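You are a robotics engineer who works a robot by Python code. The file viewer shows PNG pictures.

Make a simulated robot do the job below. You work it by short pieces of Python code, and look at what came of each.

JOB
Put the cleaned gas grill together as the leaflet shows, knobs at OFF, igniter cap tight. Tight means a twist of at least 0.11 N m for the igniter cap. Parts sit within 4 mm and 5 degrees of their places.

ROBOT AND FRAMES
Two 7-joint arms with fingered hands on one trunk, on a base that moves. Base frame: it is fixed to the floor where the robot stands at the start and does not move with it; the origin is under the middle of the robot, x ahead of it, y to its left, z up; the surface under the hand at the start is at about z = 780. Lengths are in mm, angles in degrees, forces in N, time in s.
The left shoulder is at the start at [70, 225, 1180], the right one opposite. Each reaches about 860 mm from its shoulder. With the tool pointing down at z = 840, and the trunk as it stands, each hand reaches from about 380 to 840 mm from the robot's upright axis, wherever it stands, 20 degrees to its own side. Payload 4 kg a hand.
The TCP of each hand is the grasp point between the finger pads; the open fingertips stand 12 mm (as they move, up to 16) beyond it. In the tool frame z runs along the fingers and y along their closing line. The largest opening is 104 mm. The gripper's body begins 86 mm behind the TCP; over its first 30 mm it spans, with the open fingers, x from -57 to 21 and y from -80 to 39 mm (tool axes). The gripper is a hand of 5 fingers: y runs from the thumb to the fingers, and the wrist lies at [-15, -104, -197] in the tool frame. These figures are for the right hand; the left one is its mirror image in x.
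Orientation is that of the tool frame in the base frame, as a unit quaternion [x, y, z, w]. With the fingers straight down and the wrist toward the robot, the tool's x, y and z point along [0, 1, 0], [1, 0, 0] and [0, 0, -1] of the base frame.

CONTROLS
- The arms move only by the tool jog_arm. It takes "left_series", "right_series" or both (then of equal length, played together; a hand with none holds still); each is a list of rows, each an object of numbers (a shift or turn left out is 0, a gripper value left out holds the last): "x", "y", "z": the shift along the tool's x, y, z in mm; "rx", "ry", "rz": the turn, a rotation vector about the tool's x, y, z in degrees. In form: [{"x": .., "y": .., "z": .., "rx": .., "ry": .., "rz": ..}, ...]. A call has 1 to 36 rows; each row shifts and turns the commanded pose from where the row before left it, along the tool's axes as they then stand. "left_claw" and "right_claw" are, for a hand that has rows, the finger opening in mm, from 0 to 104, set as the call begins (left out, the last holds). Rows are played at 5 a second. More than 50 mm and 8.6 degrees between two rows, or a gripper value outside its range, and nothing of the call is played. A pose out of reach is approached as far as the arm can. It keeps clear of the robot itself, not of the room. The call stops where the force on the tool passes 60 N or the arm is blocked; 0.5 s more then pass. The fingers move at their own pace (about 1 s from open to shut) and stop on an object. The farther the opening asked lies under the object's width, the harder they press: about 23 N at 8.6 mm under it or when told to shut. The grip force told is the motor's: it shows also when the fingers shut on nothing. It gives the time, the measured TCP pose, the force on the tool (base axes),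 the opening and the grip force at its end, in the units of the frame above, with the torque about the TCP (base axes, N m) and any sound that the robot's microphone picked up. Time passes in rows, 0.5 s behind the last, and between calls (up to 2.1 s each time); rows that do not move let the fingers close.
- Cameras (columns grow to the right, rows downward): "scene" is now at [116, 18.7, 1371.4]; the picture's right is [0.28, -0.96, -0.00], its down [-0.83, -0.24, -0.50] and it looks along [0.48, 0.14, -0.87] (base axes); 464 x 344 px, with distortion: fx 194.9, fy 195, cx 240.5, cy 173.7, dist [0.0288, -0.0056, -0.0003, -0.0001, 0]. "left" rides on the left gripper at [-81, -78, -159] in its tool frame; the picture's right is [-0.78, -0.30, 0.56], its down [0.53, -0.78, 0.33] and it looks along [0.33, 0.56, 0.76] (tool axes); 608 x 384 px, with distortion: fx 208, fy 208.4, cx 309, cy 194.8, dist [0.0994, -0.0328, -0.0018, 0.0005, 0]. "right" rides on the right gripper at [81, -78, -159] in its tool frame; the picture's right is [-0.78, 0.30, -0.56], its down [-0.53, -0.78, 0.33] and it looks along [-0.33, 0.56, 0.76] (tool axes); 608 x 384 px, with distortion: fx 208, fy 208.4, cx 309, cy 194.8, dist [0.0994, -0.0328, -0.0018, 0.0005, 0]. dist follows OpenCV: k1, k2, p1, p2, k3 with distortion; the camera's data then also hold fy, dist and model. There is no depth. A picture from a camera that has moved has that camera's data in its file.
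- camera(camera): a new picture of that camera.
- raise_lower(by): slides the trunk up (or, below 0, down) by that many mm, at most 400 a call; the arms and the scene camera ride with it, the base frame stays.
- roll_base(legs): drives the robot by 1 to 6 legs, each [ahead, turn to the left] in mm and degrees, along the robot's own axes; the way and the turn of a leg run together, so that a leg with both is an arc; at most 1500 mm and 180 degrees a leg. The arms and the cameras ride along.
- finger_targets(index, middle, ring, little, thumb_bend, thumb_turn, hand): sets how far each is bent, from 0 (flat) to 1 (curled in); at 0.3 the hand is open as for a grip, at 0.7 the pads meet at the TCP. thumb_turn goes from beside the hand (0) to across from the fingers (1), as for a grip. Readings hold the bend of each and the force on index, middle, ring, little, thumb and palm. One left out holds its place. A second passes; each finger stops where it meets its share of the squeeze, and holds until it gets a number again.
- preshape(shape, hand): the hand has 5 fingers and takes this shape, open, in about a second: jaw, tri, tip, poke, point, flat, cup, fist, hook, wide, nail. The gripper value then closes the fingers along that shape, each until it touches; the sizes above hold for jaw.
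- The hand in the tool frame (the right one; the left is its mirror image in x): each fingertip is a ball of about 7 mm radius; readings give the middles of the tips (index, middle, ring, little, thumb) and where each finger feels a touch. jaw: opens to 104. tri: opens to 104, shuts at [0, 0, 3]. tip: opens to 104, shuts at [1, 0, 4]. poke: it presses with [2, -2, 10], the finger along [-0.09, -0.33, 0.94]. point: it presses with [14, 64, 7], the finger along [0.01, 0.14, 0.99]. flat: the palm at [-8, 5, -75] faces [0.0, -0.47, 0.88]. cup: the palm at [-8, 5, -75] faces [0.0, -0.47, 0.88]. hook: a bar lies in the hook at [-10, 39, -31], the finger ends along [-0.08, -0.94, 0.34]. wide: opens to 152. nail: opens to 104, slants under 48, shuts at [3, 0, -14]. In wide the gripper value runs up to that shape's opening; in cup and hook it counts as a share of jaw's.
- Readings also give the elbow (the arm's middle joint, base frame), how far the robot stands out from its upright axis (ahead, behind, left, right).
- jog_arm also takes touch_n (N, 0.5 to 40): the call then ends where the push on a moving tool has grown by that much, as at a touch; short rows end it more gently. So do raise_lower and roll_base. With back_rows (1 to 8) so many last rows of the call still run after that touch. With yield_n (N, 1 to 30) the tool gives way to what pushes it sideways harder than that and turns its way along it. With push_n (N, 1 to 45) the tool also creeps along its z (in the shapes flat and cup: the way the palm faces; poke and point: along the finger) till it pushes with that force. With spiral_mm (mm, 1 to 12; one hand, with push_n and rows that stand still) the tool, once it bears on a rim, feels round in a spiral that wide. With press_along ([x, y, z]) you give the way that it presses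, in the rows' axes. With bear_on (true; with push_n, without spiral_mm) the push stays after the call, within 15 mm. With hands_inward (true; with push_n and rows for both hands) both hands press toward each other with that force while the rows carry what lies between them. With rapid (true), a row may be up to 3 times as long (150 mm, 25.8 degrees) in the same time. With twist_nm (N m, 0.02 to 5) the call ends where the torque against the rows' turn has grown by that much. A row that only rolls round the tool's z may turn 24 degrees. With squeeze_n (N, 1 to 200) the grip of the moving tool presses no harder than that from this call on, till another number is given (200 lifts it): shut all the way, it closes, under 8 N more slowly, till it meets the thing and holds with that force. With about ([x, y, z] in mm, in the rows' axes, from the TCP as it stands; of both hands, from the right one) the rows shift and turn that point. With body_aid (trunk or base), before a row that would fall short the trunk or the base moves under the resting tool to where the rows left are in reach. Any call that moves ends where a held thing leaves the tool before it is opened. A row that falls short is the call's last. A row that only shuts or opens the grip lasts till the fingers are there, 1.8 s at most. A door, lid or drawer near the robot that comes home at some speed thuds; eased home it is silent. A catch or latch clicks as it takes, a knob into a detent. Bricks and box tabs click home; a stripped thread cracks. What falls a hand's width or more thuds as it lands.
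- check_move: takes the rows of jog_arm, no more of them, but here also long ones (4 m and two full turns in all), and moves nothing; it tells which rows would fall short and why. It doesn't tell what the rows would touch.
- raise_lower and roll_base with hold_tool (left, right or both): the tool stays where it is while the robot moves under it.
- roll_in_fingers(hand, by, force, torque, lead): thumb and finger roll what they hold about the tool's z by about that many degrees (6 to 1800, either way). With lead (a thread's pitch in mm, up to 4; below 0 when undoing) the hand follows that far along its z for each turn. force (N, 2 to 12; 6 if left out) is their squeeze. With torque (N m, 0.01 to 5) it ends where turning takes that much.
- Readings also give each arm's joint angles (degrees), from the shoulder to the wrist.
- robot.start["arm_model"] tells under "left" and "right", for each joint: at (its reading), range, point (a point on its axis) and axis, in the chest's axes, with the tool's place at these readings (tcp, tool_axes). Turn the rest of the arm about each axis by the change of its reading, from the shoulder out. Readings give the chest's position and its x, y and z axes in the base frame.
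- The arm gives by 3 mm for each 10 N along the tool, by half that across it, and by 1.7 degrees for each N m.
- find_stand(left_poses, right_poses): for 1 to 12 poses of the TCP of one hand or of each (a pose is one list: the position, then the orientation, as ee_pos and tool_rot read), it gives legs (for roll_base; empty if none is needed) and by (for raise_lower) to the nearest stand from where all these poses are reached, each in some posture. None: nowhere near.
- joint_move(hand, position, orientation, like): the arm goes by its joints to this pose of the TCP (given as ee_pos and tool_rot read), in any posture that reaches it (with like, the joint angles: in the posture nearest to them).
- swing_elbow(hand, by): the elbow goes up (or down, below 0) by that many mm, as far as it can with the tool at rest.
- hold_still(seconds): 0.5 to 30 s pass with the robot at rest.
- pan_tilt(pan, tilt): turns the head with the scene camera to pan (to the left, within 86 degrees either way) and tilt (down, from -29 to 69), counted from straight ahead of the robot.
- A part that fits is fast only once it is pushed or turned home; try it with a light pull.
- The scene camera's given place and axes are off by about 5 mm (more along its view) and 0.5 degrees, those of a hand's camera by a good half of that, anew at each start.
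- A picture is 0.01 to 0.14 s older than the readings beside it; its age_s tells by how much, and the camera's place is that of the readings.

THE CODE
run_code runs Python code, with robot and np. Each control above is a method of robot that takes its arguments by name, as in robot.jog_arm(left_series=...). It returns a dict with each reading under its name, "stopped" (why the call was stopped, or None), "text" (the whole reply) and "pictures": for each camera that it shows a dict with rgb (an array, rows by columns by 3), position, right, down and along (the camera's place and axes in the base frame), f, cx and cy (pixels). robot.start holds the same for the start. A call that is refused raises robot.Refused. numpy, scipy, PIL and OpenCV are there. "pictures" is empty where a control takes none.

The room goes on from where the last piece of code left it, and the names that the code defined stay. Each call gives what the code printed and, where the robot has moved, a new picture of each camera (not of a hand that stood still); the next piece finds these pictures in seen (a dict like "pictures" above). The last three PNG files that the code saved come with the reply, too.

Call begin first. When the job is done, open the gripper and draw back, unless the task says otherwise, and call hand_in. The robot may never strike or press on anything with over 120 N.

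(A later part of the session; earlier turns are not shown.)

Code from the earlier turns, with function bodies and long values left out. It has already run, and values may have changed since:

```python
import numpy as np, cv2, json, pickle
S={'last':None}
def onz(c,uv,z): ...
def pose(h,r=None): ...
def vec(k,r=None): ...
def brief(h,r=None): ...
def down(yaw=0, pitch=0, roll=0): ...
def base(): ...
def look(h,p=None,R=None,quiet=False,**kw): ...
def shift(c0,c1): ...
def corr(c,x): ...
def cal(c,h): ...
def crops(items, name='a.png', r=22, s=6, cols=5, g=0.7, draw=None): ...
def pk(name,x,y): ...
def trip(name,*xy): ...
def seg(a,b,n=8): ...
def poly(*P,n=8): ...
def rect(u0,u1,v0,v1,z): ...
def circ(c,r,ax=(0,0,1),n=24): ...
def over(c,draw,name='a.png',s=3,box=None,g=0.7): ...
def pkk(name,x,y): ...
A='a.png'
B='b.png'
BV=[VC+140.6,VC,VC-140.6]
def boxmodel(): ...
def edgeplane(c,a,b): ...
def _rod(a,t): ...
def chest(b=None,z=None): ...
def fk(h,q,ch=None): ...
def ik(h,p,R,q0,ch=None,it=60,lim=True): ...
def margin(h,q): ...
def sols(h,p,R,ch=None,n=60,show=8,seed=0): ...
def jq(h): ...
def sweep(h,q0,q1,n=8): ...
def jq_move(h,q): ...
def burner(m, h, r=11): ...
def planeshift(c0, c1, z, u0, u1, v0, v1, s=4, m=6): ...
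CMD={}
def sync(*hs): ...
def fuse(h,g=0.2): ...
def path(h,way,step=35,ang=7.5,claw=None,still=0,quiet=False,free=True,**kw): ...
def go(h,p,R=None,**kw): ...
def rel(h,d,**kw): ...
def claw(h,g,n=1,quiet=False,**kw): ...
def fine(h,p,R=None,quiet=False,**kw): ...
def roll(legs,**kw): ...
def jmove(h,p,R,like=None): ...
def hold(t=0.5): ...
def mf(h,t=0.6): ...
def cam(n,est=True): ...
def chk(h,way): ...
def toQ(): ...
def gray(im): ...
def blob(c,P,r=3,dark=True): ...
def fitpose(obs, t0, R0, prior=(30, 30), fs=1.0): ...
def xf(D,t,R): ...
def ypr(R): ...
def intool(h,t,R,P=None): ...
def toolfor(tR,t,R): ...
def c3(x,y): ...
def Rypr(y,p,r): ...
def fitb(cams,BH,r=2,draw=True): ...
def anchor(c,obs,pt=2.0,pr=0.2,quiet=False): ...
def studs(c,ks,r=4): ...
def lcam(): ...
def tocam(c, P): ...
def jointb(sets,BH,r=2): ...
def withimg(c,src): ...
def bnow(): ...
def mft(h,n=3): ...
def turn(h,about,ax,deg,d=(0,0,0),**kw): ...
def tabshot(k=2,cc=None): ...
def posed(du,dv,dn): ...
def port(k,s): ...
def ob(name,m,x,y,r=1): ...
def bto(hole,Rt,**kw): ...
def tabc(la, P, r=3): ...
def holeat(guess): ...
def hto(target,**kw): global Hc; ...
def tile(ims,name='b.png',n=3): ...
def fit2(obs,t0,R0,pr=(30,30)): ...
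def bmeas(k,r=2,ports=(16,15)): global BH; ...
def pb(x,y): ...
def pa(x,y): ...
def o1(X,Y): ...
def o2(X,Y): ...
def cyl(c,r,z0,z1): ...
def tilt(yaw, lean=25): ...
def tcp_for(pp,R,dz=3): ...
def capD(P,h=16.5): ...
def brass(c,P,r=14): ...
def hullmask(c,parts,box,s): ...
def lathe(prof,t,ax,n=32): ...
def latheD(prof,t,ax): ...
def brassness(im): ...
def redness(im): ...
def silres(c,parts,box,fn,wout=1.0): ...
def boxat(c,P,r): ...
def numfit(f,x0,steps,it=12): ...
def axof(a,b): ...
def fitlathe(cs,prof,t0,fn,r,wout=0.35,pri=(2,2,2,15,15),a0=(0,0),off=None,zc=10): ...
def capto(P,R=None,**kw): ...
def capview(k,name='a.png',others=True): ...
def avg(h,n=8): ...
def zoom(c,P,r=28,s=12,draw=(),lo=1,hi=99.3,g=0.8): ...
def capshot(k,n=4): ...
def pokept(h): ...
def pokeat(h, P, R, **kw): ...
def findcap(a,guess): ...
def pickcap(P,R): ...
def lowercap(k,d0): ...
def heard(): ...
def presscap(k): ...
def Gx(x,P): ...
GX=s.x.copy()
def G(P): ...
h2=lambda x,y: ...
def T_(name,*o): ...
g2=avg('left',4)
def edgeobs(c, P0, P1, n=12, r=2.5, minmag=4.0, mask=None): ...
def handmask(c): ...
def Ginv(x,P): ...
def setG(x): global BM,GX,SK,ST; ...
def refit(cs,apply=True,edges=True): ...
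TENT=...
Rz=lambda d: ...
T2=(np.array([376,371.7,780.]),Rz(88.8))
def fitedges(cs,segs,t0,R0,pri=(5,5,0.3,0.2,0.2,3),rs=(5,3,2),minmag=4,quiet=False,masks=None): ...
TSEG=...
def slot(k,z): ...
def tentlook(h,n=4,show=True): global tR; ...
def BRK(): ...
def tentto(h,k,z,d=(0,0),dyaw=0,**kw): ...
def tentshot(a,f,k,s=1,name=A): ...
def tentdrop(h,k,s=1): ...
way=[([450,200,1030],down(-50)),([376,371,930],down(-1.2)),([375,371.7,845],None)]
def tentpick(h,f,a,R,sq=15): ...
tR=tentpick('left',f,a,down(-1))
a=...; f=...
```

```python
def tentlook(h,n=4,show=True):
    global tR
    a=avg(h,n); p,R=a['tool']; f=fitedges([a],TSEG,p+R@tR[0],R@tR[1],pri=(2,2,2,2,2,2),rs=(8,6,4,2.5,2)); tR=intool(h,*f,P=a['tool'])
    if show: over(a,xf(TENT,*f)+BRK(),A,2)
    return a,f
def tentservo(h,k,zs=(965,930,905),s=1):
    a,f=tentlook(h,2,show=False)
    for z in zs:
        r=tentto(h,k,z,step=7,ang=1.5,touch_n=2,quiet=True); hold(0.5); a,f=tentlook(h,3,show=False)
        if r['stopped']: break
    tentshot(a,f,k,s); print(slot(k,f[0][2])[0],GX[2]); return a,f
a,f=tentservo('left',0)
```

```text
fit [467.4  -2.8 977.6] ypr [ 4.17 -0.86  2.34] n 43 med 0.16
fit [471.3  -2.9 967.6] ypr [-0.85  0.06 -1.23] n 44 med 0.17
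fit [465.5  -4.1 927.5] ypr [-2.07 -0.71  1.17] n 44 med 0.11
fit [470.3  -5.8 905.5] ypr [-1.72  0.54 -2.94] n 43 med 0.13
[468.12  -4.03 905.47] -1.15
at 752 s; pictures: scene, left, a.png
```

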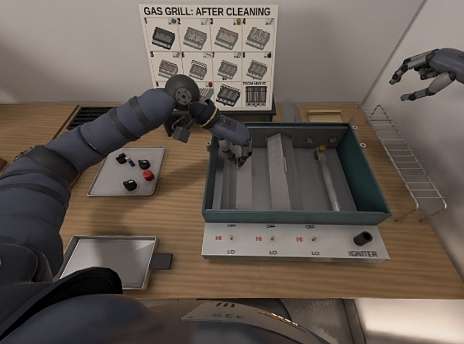

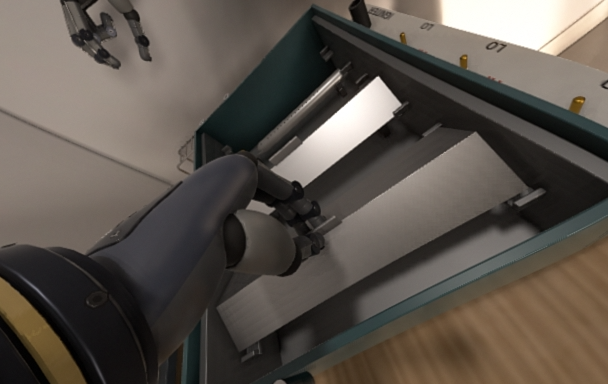

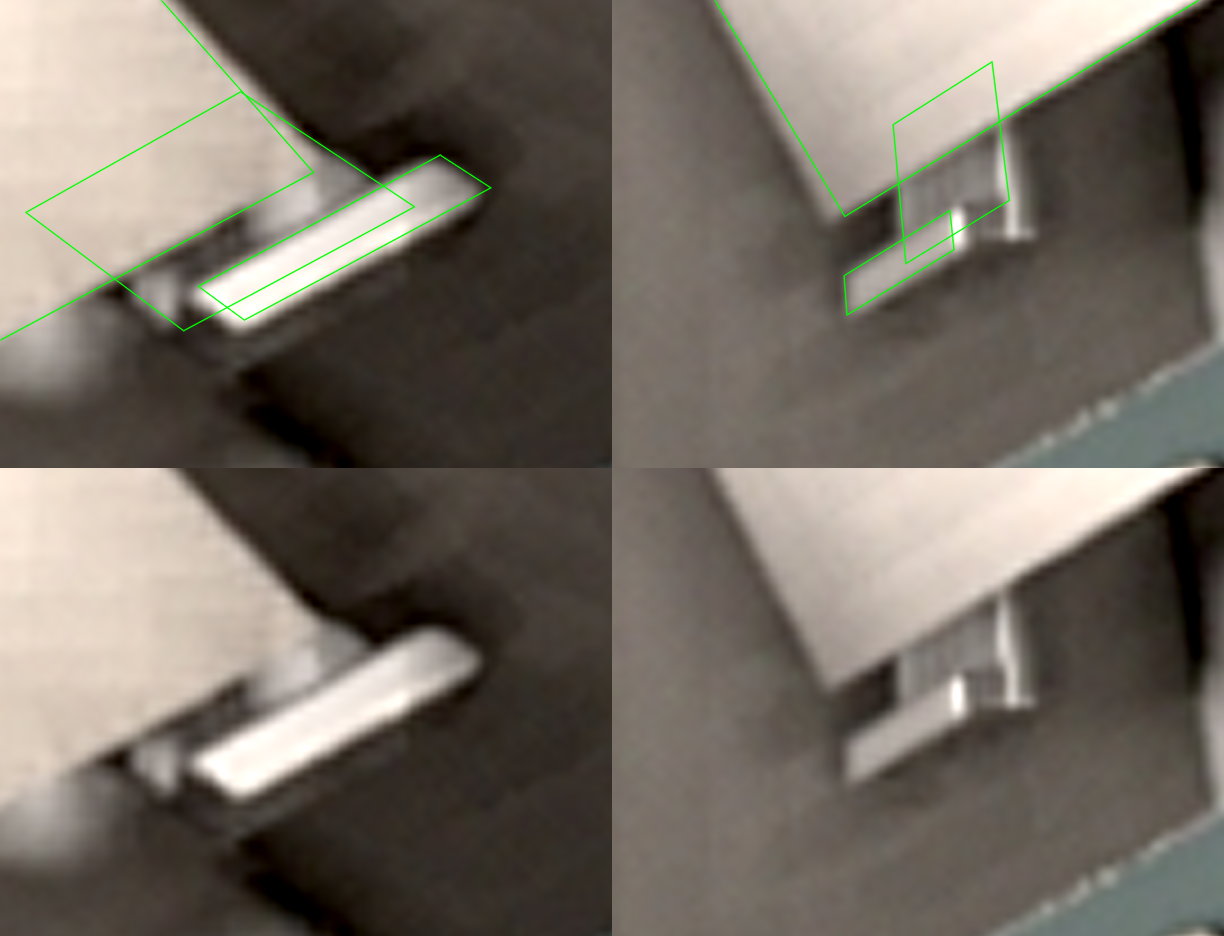

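```python
turn('left',f[0],[0,0,1],0.2,[-2,2.5,-2],quiet=True,free=False); mft('left',1); a,f=tentlook('left',3,show=False); tentshot(a,f,0); over(a,xf(TENT,*f),B,2)
```

```text
F [-0.04 -0.06 -2.86] T [ 0.03 -0.01 -0.02] p [472.   -4.2 939.9] cmd [471.7  -3.3 939.6]
fit [466.9  -0.7 902.4] ypr [-1.5   0.19  0.18] n 39 med 0.1
at 753 s; pictures: scene, a.png, b.png
```

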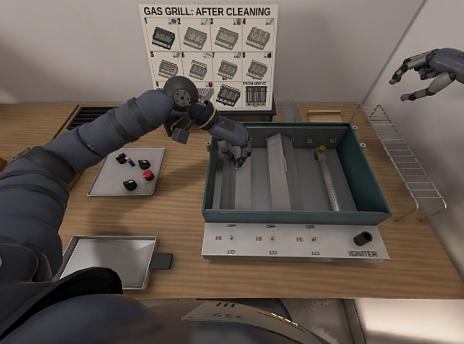

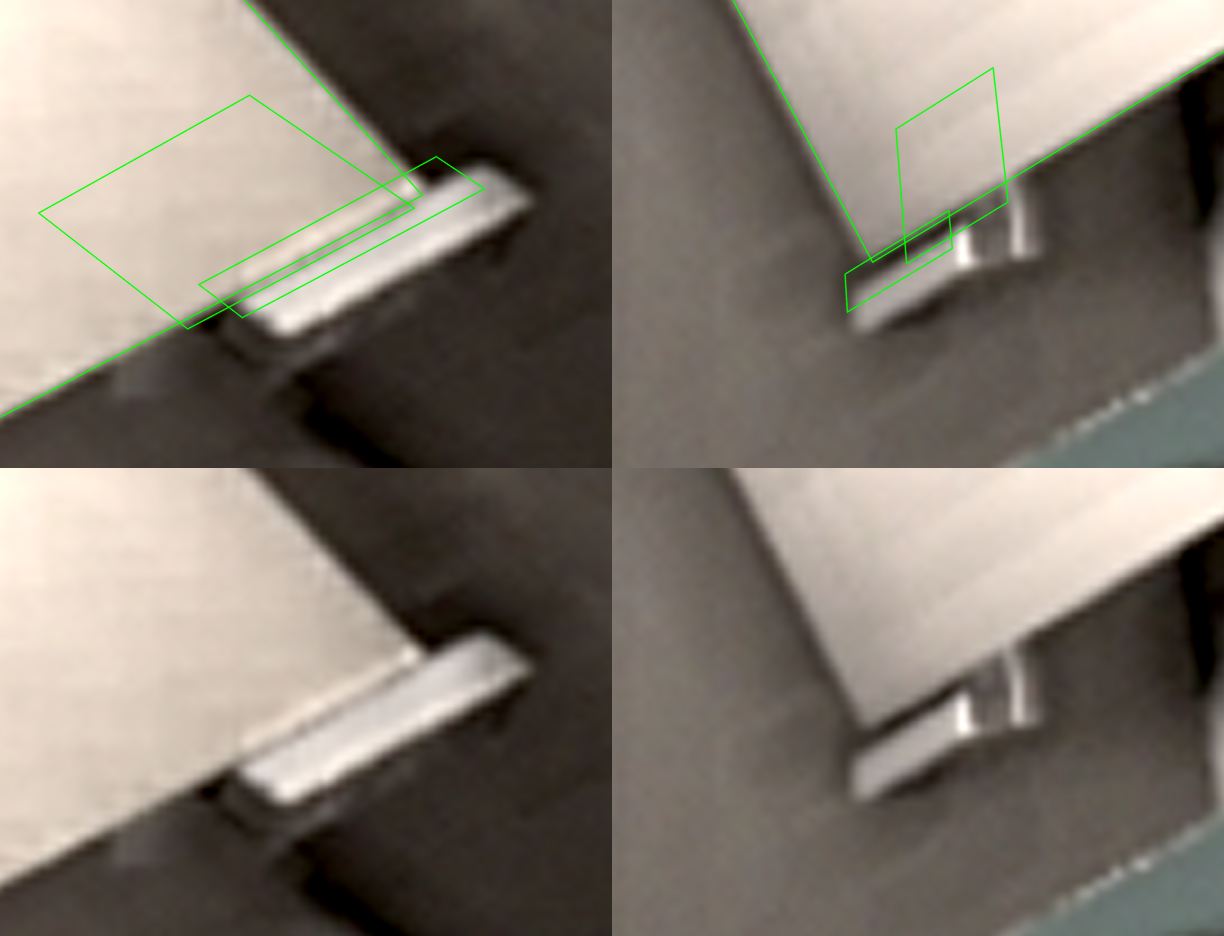

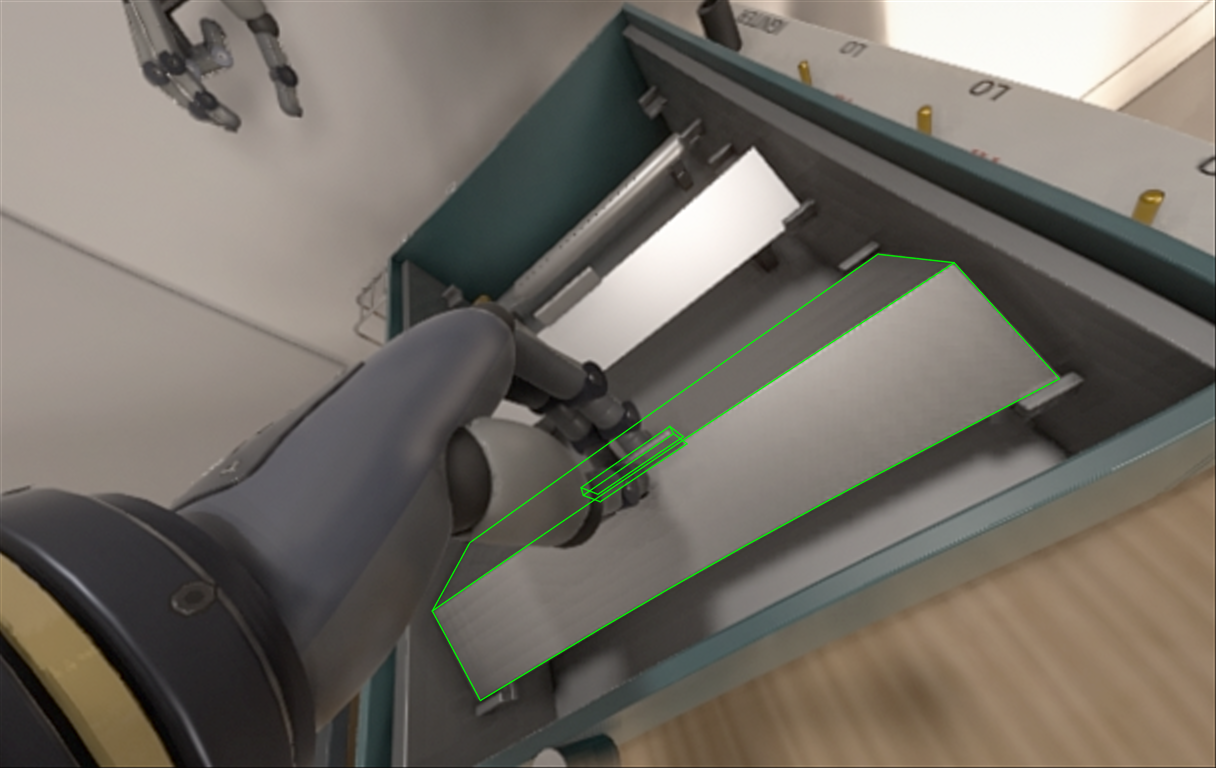

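```python
turn('left',f[0],[0,0,1],0.25,[-0.7,-1.0,0],quiet=True,free=False)
r=rel('left',[0,0,-6],step=3,touch_n=2,free=False,quiet=True); F,T=mft('left',1)
a,f=tentlook('left',3,show=False); tentshot(a,f,0,name=B)
if F[2]<-1.8 and f[0][2]<899: a,f=tentdrop('left',0)
```

```text
F [-0.1   0.11 -3.15] T [ 0.    0.01 -0.02] p [472.5  -5.1 933.5] cmd [471.1  -4.3 933.6]
fit [466.6  -1.9 896.5] ypr [-1.53  0.22  0.24] n 39 med 0.16
  F [-0.5   0.2  -2.91] T [-0.02 -0.01  0.01] p [473.1  -6.1 932.3] cmd [471.1  -4.3 932. ]
  F [0.95 0.9  0.43] T [-0.    0.03  0.03] p [473.1  -5.7 930.4] cmd [471.1  -4.3 930.4]
  F [ 0.27 -1.37  2.17] T [-0.05  0.    0.03] p [473.2  -5.4 930.2] cmd [471.1  -4.3 928.8]
fit [467.2  -4.2 894. ] ypr [-0.98 -0.25 -0.26] n 41 med 0.15
[]
fit [467.5  -3.4 894.2] ypr [-1.03 -0.29  0.02] n 41 med 0.1
slot [468.12  -4.03 892.5 ] -1.15
at 762 s; pictures: scene, left, b.png, a.png
```

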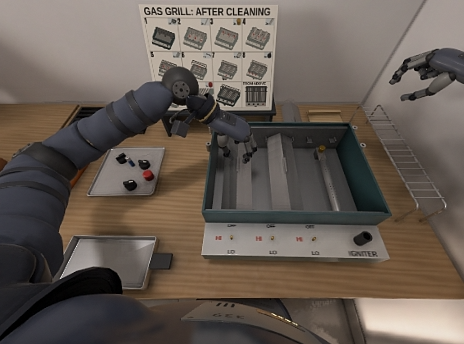

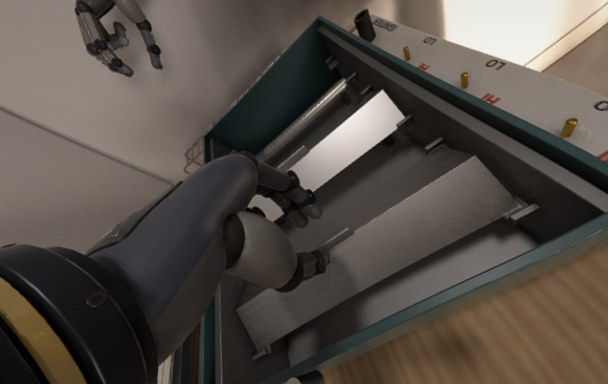

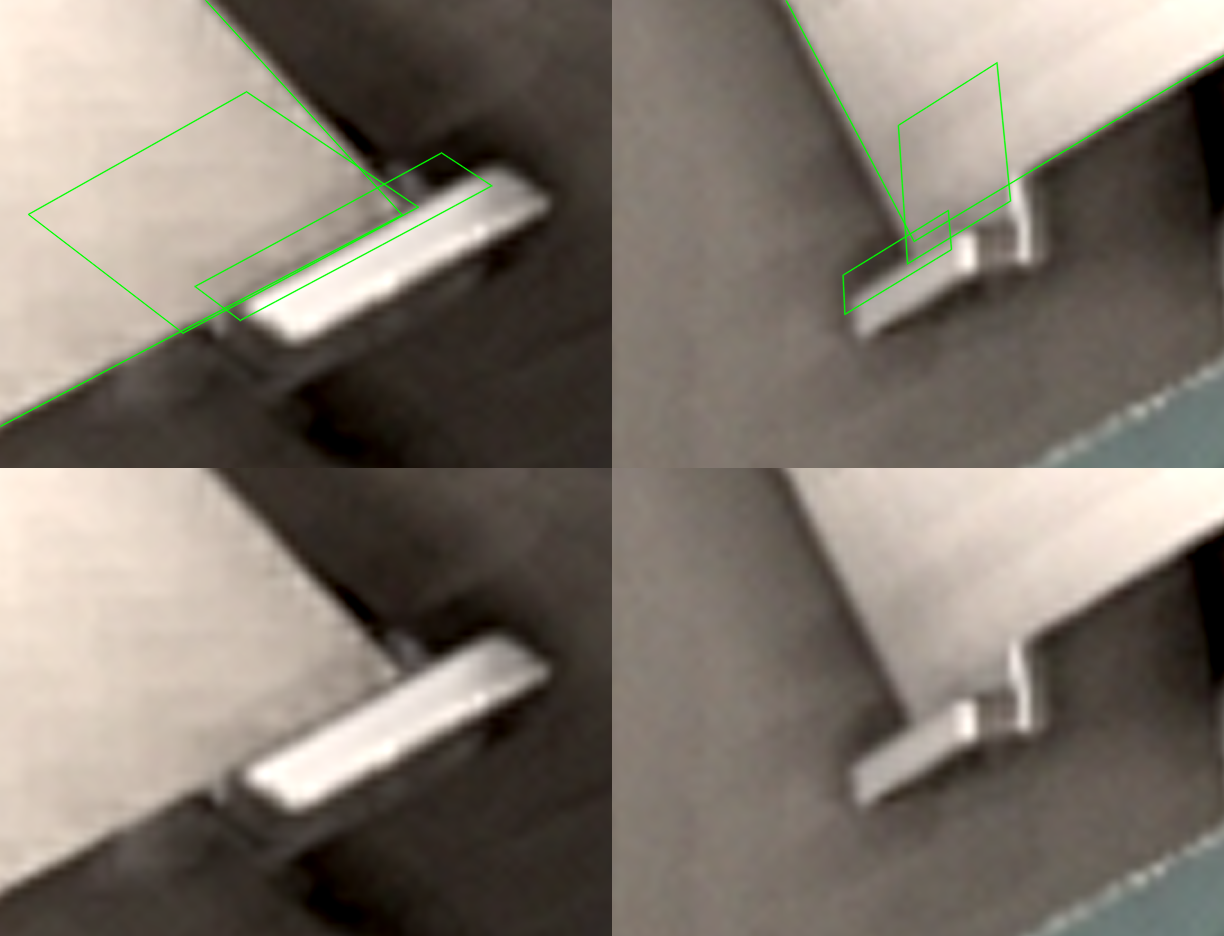

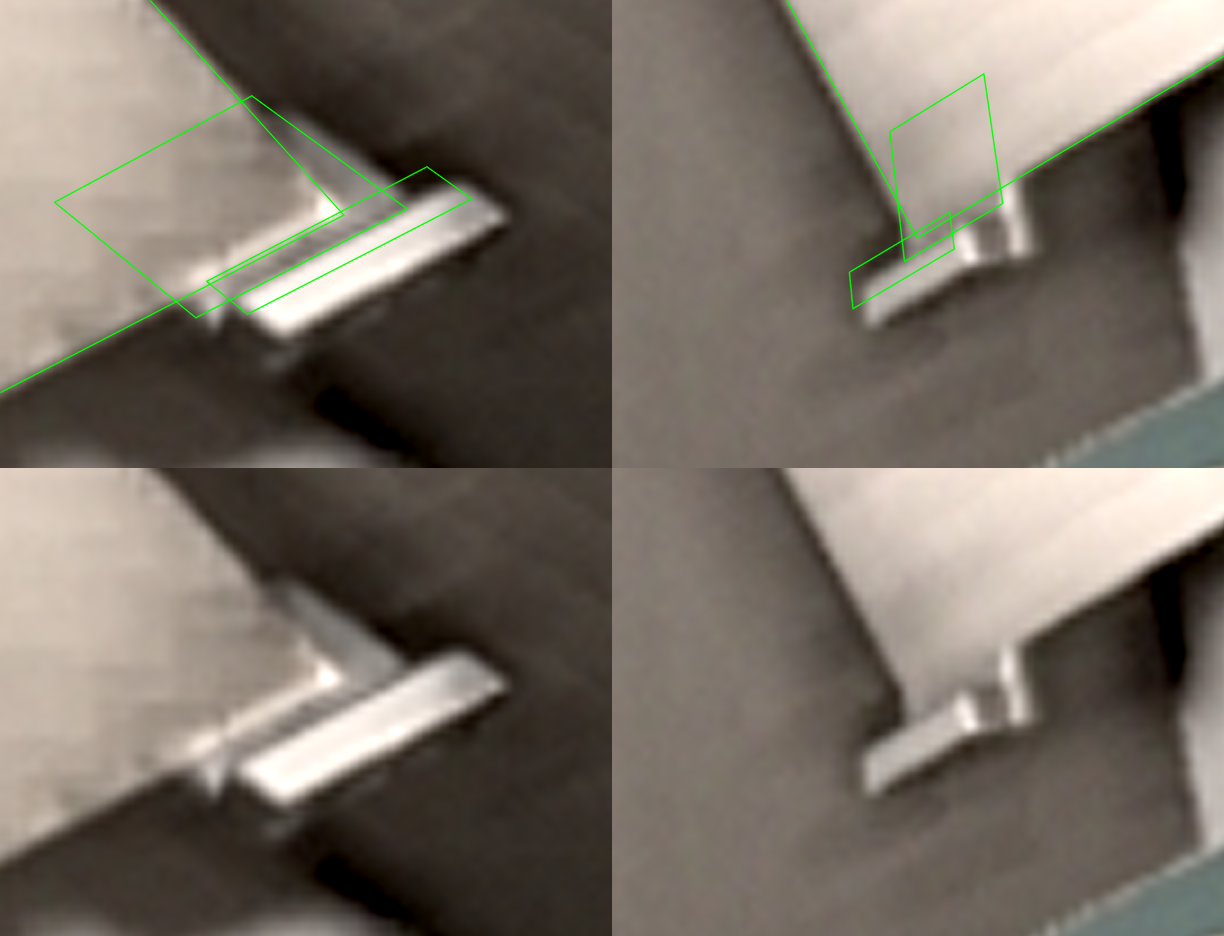

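```python
def lipsegs(ks=(0,1,2),ss=(1,-1)):
    o=[]
    for k in ks:
        for s in ss:
            for u0,u1 in ((319,335.5),(590.5,607)):
                a,b=BV[k]+s*43.5,BV[k]+s*47
                o+=[([u0+3,a,901.5],[u1-3,a,901.5],3),([u0+3,b,901.5],[u1-3,b,901.5],3),([u0,(a+b)/2,901.5],[u0,(a+b)/2+.01,901.5],1),([u1,(a+b)/2,901.5],[u1,(a+b)/2+.01,901.5],1)]
    return o
rel('left',[0,0,60],quiet=True)
m1=look('left',[500,-20,1030],down(-80)); m1=avg('left',6)
m2=look('left',[520,-130,1030],down(-80)); m2=avg('left',6)
def lipP(k,s,e): return G([(327.25,598.75)[e],BV[k]+s*45.25,901.5])
D=BRK()+xf(TENT[:2],*slot(0,893.5))+xf(TENT[:2],*slot(1,893.5))
crops([(c,lipP(k,s,e)) for c,k in ((m1,0),(m1,1),(m2,1)) for e in (0,1) for s in (1,-1)],A,r=20,s=8,cols=4,draw=D)
crops([(c,lipP(k,s,e)) for c,k in ((m1,0),(m1,1),(m2,1)) for e in (0,1) for s in (1,-1)],B,r=20,s=8,cols=4,draw=[])
```

```text
view 173 left [ 501.7  -21.3 1032. ] elbow [ 398.  348. 1099.]
view 174 left [ 519.1 -129.  1030.7] elbow [ 434.  249. 1109.]
at 766 s; pictures: scene, left, a.png, b.png
```

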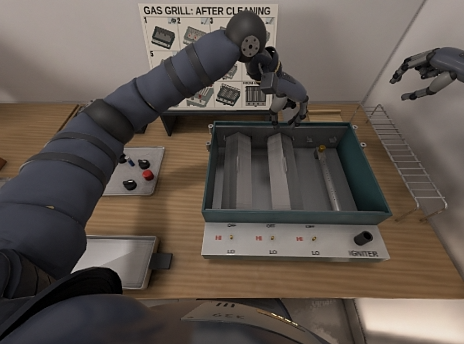

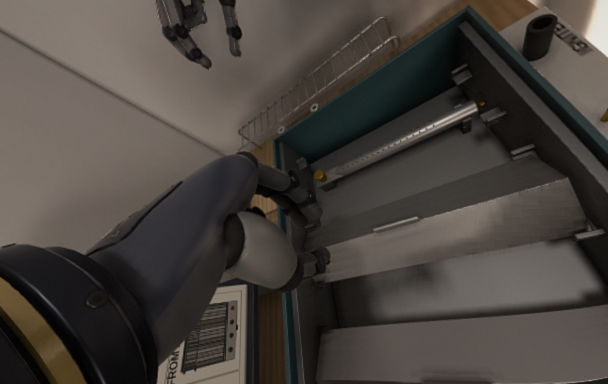

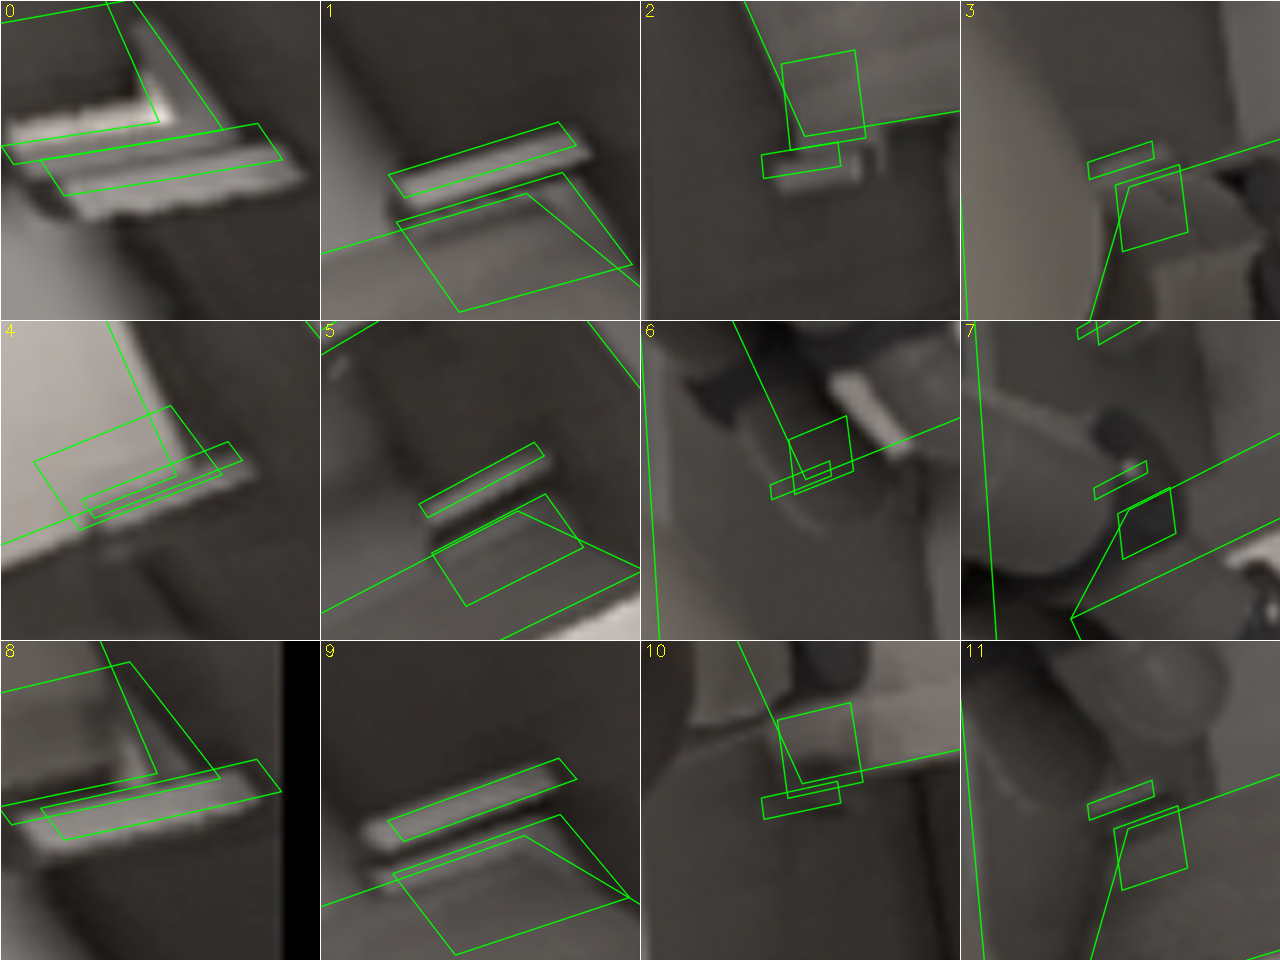

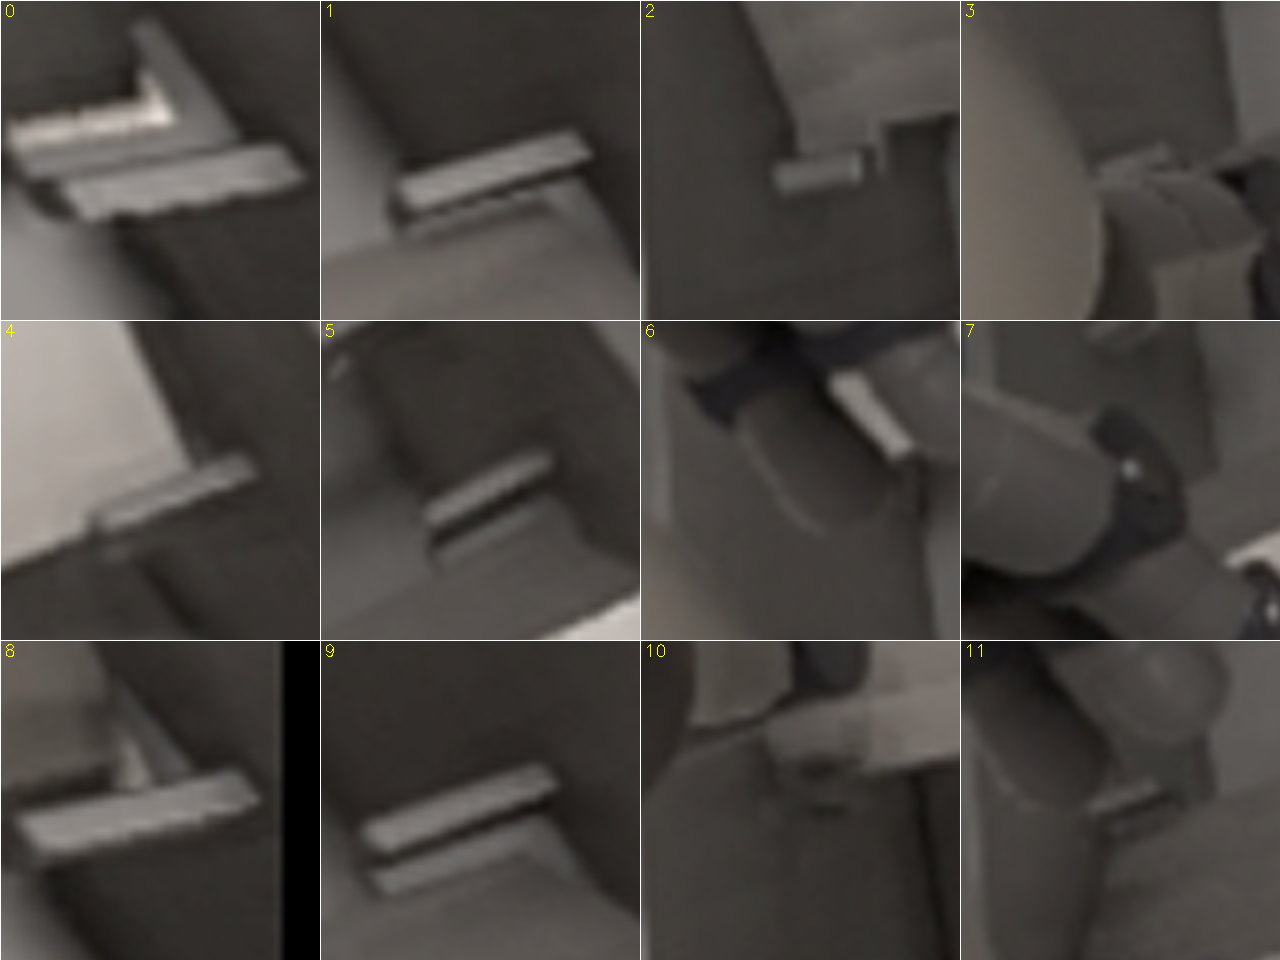

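```python
go('left',[450,100,1080],down(-70),quiet=True)
for z in (820,):
    print(onz(g2,h2(622,339),z),onz(g2,h2(650,337),z))
print(onz(g2,h2(600,378),780.5),onz(g2,h2(695,376),780.5))
print('right q',jq('right')); brief('right')
for b in [(106,-26,25),(90,-26,20),(106,-26,10),(60,-26,20),(106,0,15)]:
    print(b); sols('right',[790,-260,817],down(90),chest(b),show=4)
```

```text
[ 813.07 -251.72  820.  ] [ 769.72 -251.26  820.  ]
[ 869.63 -212.96  780.5 ] [ 720.11 -213.86  780.5 ]
right q [ 60.   51.2 -36.5  77.6  98.9 -54.3 -35. ]
R t 768.1 stop: None | p [ 599.4 -431.9 1080.5] z [ 0.43  0.26 -0.86] y [0.75 0.43 0.5 ] F [-0.9  0.  -0.5] T [0.03 0.01 0.01] gap 33.0 grip 0.1 ff [0.0, 0.0, 0.0, 0.0, 0.1, 0.0] elb [ 151. -521. 1089.]
   >> left joints allow a turn about the tool's z of: [180.0, -180.0]
(106, -26, 25)
  q [ 61.  66. -77.  54. -52.  68.  88.] m 47.0 elb [ 513. -407. 1110.] wr [ 805. -364. 1014.]
  q [ 51.  64. -58.  54. -63.  73.  91.] m 42.0 elb [ 506. -406. 1087.] wr [ 805. -364. 1014.]
  q [ 55.  65. -66.  54. 122. -71. -90.] m 42.0 elb [ 509. -407. 1097.] wr [ 805. -364. 1014.]
  q [ 42.  60. -38.  54. 105. -78. -86.] m 37.0 elb [ 500. -399. 1060.] wr [ 805. -364. 1014.]
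(90, -26, 20)
  q [ 71.  53. -90.  40. -46.  71.  84.] m 38.0 elb [ 510. -379. 1111.] wr [ 805. -364. 1014.]
  q [ 56.  49. -50.  40. 104. -81. -91.] m 34.0 elb [ 499. -372. 1066.] wr [ 805. -364. 1014.]
  q [ 71.  53. -89.  40. 133. -72. -96.] m 31.0 elb [ 510. -379. 1110.] wr [ 805. -364. 1014.]
  q [ 53.  47. -39.  40. -85.  84.  89.] m 31.0 elb [ 497. -365. 1053.] wr [ 805. -364. 1014.]
(106, -26, 10)
  q [ 72.  36. -85.  31. 125. -75. -96.] m 29.0 elb [ 505. -366. 1097.] wr [ 805. -364. 1014.]
  q [  78.   36. -106.   31.  -35.   72.   80.] m 29.0 elb [ 512. -363. 1117.] wr [ 805. -364. 1014.]
  q [ 68.  36. -71.  31. -66.  78.  86.] m 29.0 elb [ 502. -364. 1084.] wr [ 805. -364. 1014.]
  q [ 65.  35. -59.  31. 104. -81. -94.] m 29.0 elb [ 500. -361. 1073.] wr [ 805. -364. 1014.]
(60, -26, 20)
  none
(106, 0, 15)
  q [ 74.  48. -96.  37. -43.  73.  81.] m 35.0 elb [ 511. -363. 1114.] wr [ 805. -364. 1014.]
  q [ 71.  48. -88.  37. 130. -74. -98.] m 34.0 elb [ 508. -364. 1105.] wr [ 805. -364. 1014.]
  q [ 60.  45. -54.  37. 104. -82. -94.] m 33.0 elb [ 499. -357. 1069.] wr [ 805. -364. 1014.]
  q [ 56.  42. -40.  37. -88.  86.  87.] m 29.0 elb [ 497. -349. 1053.] wr [ 805. -364. 1014.]
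at 768 s; pictures: scene, left
```

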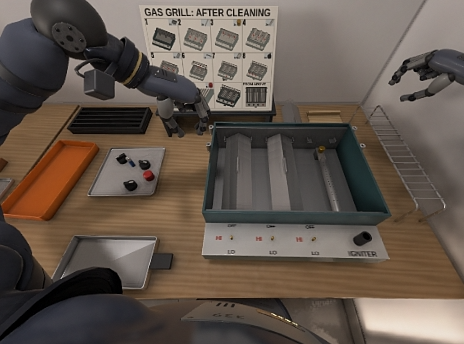

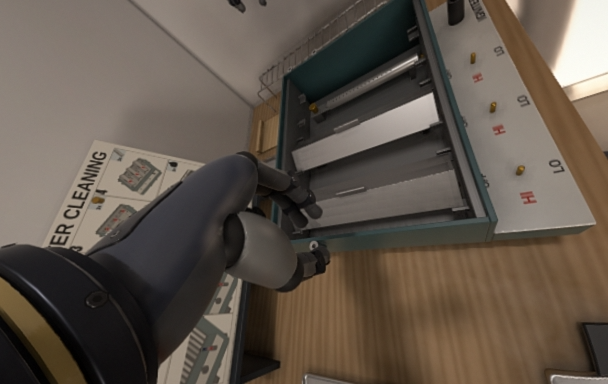

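```python
for b in [(106,-26,25),(-21,26,8),(-60,26,15),(-60,60,15),(-40,0,20),(-80,-26,25)]:
    print(b); sols('right',[463,-285,930],down(90),chest(b),show=3)
print('pre'); 
for b in [base(),(-1,-3,10),(106,-26,25)]:
    print(b); sols('right',[640,-300,1080],down(80),chest(b),show=3)
```

```text
(106, -26, 25)
  q [  35.  130.  -76.  133.  150.  -38. -102.] m 11.0 elb [ 279. -487. 1344.] wr [ 478. -390. 1127.]
  q [ 73. 128. -94. 133. 124. -56. -77.] m 11.0 elb [ 219. -524. 1233.] wr [ 478. -389. 1127.]
  q [122.  15. 114. 133.  71.  81. -18.] m 11.0 elb [ 553. -177. 1341.] wr [ 478. -389. 1127.]
(-21, 26, 8)
  q [ 81.  82. -90.  98. -56.  69. 105.] m 46.0 elb [ 190. -498. 1171.] wr [ 478. -389. 1127.]
  q [ 62.  81. -68.  98. -60.  72. 107.] m 43.0 elb [ 188. -498. 1156.] wr [ 478. -389. 1127.]
  q [ 54.  80. -58.  98. 119. -73. -72.] m 42.0 elb [ 188. -498. 1147.] wr [ 478. -389. 1127.]
(-60, 26, 15)
  q [ 58.  87. -65.  93. -56.  71. 103.] m 44.0 elb [ 184. -482. 1169.] wr [ 478. -389. 1127.]
  q [ 51.  87. -58.  93. 124. -72. -77.] m 40.0 elb [ 184. -482. 1167.] wr [ 478. -389. 1127.]
  q [-29. 101.  10.  93. -41.  62.  94.] m 37.0 elb [ 197. -473. 1230.] wr [ 478. -389. 1127.]
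(-60, 60, 15)
  q [-22. 100.   2.  89. -39.  66.  89.] m 44.0 elb [ 190. -442. 1230.] wr [ 478. -389. 1127.]
  q [ 71.  89. -79.  89. -53.  74.  97.] m 41.0 elb [ 177. -450. 1175.] wr [ 478. -389. 1127.]
  q [ 49.  88. -58.  89. -54.  74.  97.] m 41.0 elb [ 177. -450. 1172.] wr [ 478. -389. 1127.]
(-40, 0, 20)
  q [ 32. 100. -50. 103. -47.  60.  99.] m 41.0 elb [ 204. -499. 1224.] wr [ 478. -389. 1127.]
  q [  9. 106. -33. 103. -36.  54.  92.] m 41.0 elb [ 216. -487. 1263.] wr [ 478. -389. 1127.]
  q [ 75.  97. -86. 103. -54.  66. 104.] m 41.0 elb [ 196. -505. 1188.] wr [ 478. -389. 1127.]
(-80, -26, 25)
  q [ 69.  98. -81.  99. -53.  64. 104.] m 45.0 elb [ 199. -508. 1193.] wr [ 478. -389. 1127.]
  q [ 16. 104. -39.  99. -39.  56.  95.] m 43.0 elb [ 213. -495. 1249.] wr [ 478. -389. 1127.]
  q [ 43.  99. -59.  99. 132. -61. -79.] m 32.0 elb [ 203. -505. 1214.] wr [ 478. -389. 1127.]
pre
[ -1.2   -3.01 -12.2 ]
  none
(-1, -3, 10)
  q [ 97.  59. -83.  61. -59.  88. 115.] m 27.0 elb [ 337. -448. 1208.] wr [ 637. -405. 1277.]
  q [ 96.  59. -81.  61. 120. -89. -64.] m 26.0 elb [ 338. -448. 1204.] wr [ 637. -405. 1277.]
  q [-53. 128.  39.  61. -24.  75. 101.] m 13.0 elb [ 328. -429. 1299.] wr [ 637. -405. 1277.]
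(106, -26, 25)
  q [ 80. 102. -65. 102. -55.  82. 127.] m 33.0 elb [ 358. -517. 1198.] wr [ 637. -405. 1277.]
  q [ 99. 101. -80. 102. 121. -85. -50.] m 30.0 elb [ 364. -516. 1178.] wr [ 637. -405. 1277.]
  q [122. 101. -99. 102. 118. -89. -48.] m 26.0 elb [ 371. -512. 1156.] wr [ 637. -405. 1277.]
at 768 s; pictures: none, as the robot has not moved
```

```python
way=[([600,-300,1060],down(60,15))]
chk('right',way); path('right',way); print(jq('right'))
roll([[108,0]],hold_tool='right'); print(jq('right'))
go('right',[700,-280,1040],down(75,5)); print(jq('right'))
roll([[0,35]],hold_tool='right'); print(jq('right')); brief('right'); brief('left')
```

```text
every row is in reach
R t 769.6 stop: None | p [ 601.8 -302.4 1062. ] z [ 0.13  0.22 -0.97] y [0.48 0.84 0.26] F [-0.4  0.1  0. ] T [ 0.    0.   -0.02] gap 33.0 grip 0.1 ff [0.1, 0.0, 0.0, 0.0, 0.0, 0.0] elb [ 249. -461. 1110.]
   >> right joints allow a turn about the tool's z of: [200.0, -40.0]
[ 72.8  33.1 -45.3  64.9  99.5 -79.  -48. ]
base [102.56 -25.64 -12.7 ] None chest z 1179.6 [] elbows [ 429.  432. 1139.] [ 277. -536. 1087.]
[ 62.9  48.4 -42.4  96.4 102.4 -73.6 -33.1]
R t 773.6 stop: None | p [ 695.4 -278.8 1042.6] z [ 0.02  0.08 -1.  ] y [0.26 0.96 0.08] F [0.1 0.3 0.4] T [-0.01  0.02  0.01] gap 33.0 grip 0.1 ff [0.0, 0.0, 0.0, 0.0, 0.1, 0.0] elb [ 389. -446. 1128.]
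   >> right joints allow a turn about the tool's z of: [200.0, -30.0]
[ 77.8  24.6 -51.4  58.6  97.7 -89.2 -56. ]
base [ 99.79 -25.21  23.4 ] None chest z 1180.2 [] elbows [  98.  536. 1134.] [ 397. -501. 1192.]
[ 45.3  91.9 -37.9  92.4 125.  -71.3 -54.9]
R t 779.5 stop: None | p [ 699.6 -271.4 1043.3] z [ 0.02  0.08 -1.  ] y [0.24 0.97 0.09] F [ 0.6  0.6 -0.9] T [ 0.01  0.01 -0.02] gap 33.0 grip 0.1 ff [0.0, 0.0, 0.0, 0.0, 0.0, 0.1] elb [ 397. -501. 1192.]
L t 779.5 stop: None | p [ 412.5  321.2 1078.6] z [-0. -0. -1.] y [ 0.83 -0.56  0.  ] F [ 0.6 -0.5  0.2] T [-0.01  0.02 -0.02] gap 23.8 grip 0.1 ff [0.0, 0.1, 0.0, 0.0, 0.0, 0.1] elb [  98.  536. 1134.]
at 780 s; pictures: scene, right, left
```

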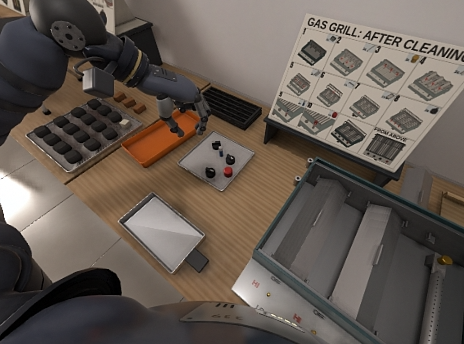

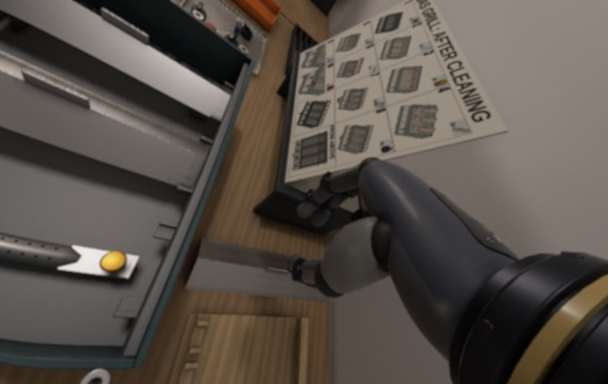

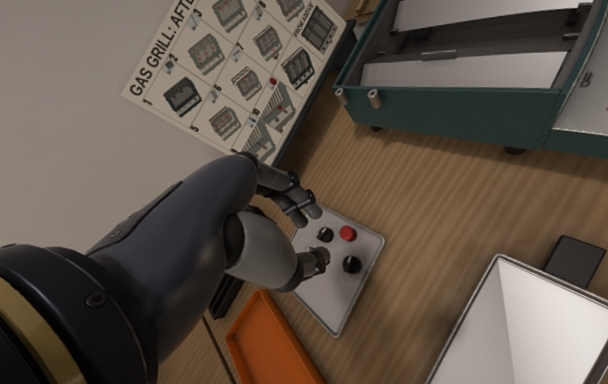

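```python
way=[([780,-256,990],down(88)),([791,-255,880],down(90))]
chk('right',way); path('right',way,claw=24); hold(0.5); a=avg('right',4); print(jq('right'))
f=fitedges([a],TSEG,[791,-254,780],Rz(0),rs=(9,6,4,2.5,2),minmag=3)
over(a,xf(TENT,*f),A,2); print(np.array(S['last']['right_fingertips']))
```

```text
every row is in reach
R t 781.5 stop: None | p [ 790.2 -254.   878.4] z [-0.   -0.01 -1.  ] y [-0.    1.   -0.01] F [0.  0.5 0.2] T [-0.01 -0.03  0.04] gap 22.6 grip 0.2 ff [0.0, 0.1, 0.0, 0.1, 0.1, 0.1] elb [ 497. -404. 1080.]
   >> right joints allow a turn about the tool's z of: [250.0, -50.0]
[ 49.9  60.1 -40.3  57.2 103.1 -83.6 -80.2]
fit [ 790.9 -257.9  780.4] ypr [-0.22 -0.01 -0.01] n 41 med 0.23
[[  9.2  18.5   4.4]
 [ -9.4  18.8   4.2]
 [-25.7  -6.5 -55.8]
 [-36.1  -8.1 -62.5]
 [ -0.2 -20.4   2.5]]
at 782 s; pictures: scene, right, a.png
```

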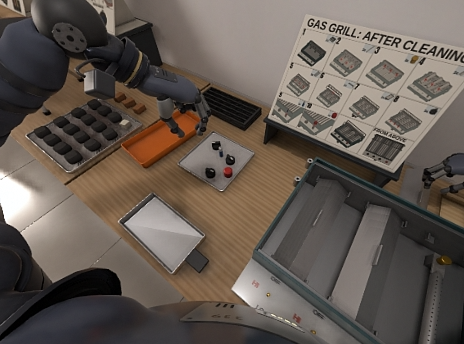

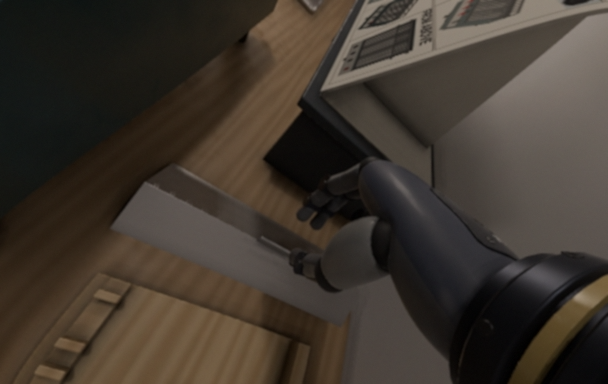

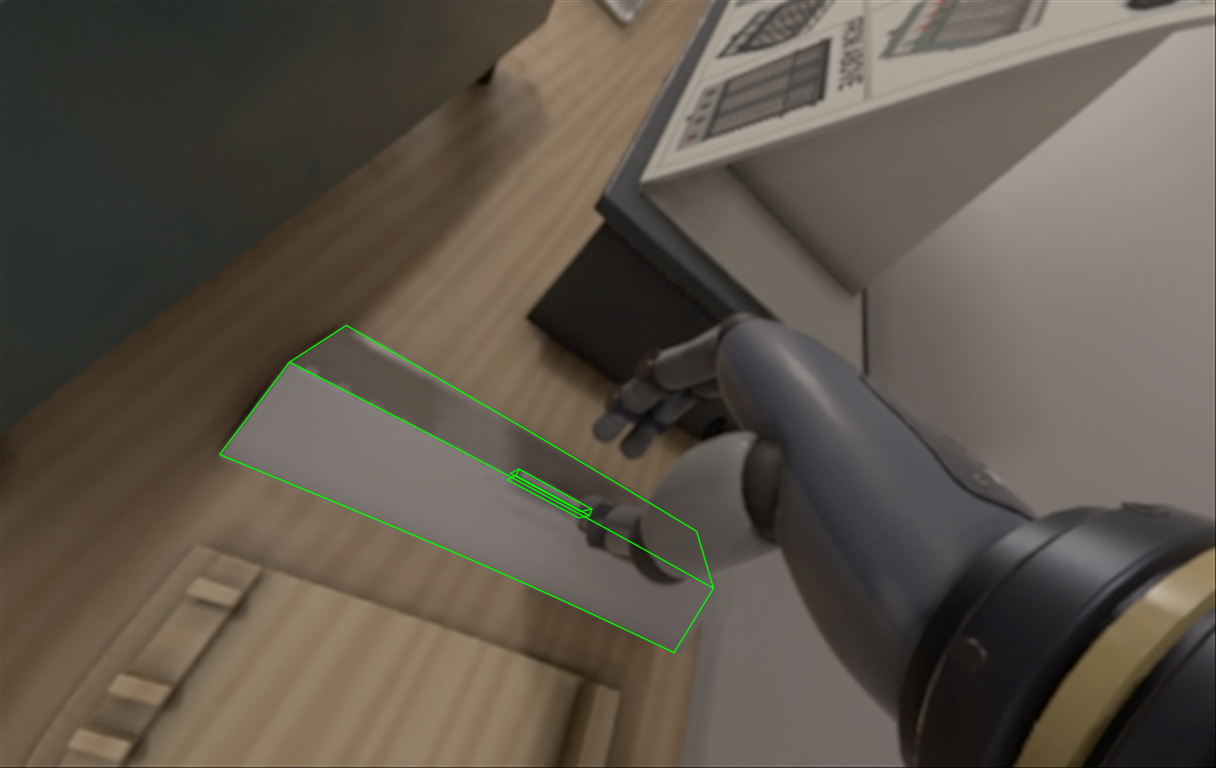

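```python
go('right',[791,-257,845],down(89.8),quiet=True,still=1); hold(0.5); a=avg('right',4); f=fitedges([a],TSEG,*f,minmag=3); print(a['tool'][0])
tR=tentpick('right',f,a,down(89.8)); print(tR); brief('right')
```

```text
fit [ 790.9 -255.6  780.4] ypr [-0.03 -0.06 -0.03] n 39 med 0.1
[ 791.99 -258.57  845.86]
R t 785.1 stop: None | p [ 790.1 -254.5  815.8] z [ 0.  0. -1.] y [0. 1. 0.] F [-0.6  1.  -0.3] T [-0.06  0.    0.  ] gap 22.6 grip 0.2 ff [0.0, 0.0, 0.0, 0.0, 0.0, 0.1] elb [ 500. -390. 1055.]
   >> right joints allow a turn about the tool's z of: [240.0, -30.0]
R t 787.6 stop: None | p [ 790.  -254.4  815.5] z [ 0.  0. -1.] y [0. 1. 0.] F [ 0.8 -0.2  0.4] T [0.04 0.   0.01] gap 0.1 grip 14.6 ff [7.6, 6.5, 0.0, 0.0, 13.7, 0.1] elb [ 500. -390. 1055.]
   >> left_mean force: [-0.14, 0.15, -0.06] | right_mean force: [-0.11, 0.1, 0.1] | right_touch: [[9.0, 0.9, 3.3], [-9.0, 0.9, 5.3], -, -, [0.0, -1.9, 2.6]] | right joints allow a turn about the tool's z of: [240.0, -30.0]
  F [ 0.12 -0.19 -3.2 ] T [0.01 0.02 0.02] p [ 791.  -253.6  840. ] cmd [ 790.4 -253.8  841.8]
fit [ 792.2 -257.2  806. ] ypr [ 0.8   1.62 -1.69] n 36 med 0.06
(array([-1.41, -3.42, 35.05]), array([[-1.  ,  0.02, -0.03],
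       [ 0.02,  1.  ,  0.03],
       [ 0.03,  0.03, -1.  ]]))
R t 789.6 stop: None | p [ 791.  -253.6  840. ] z [ 0. -0. -1.] y [ 0.  1. -0.] F [ 0.3 -0.1 -3.7] T [0.01 0.02 0.02] gap 0.1 grip 14.8 ff [7.7, 6.0, 0.0, 0.2, 13.7, 0.0] elb [ 497. -392. 1064.]
   >> left_mean force: [0.61, 0.24, -0.26] | right_mean force: [0.16, -0.16, -3.2] | right_touch: [[9.9, -0.6, 3.8], [-9.0, 0.8, 5.2], -, -, [-0.4, -2.4, 3.5]]
at 790 s; pictures: scene, right, b.png
```

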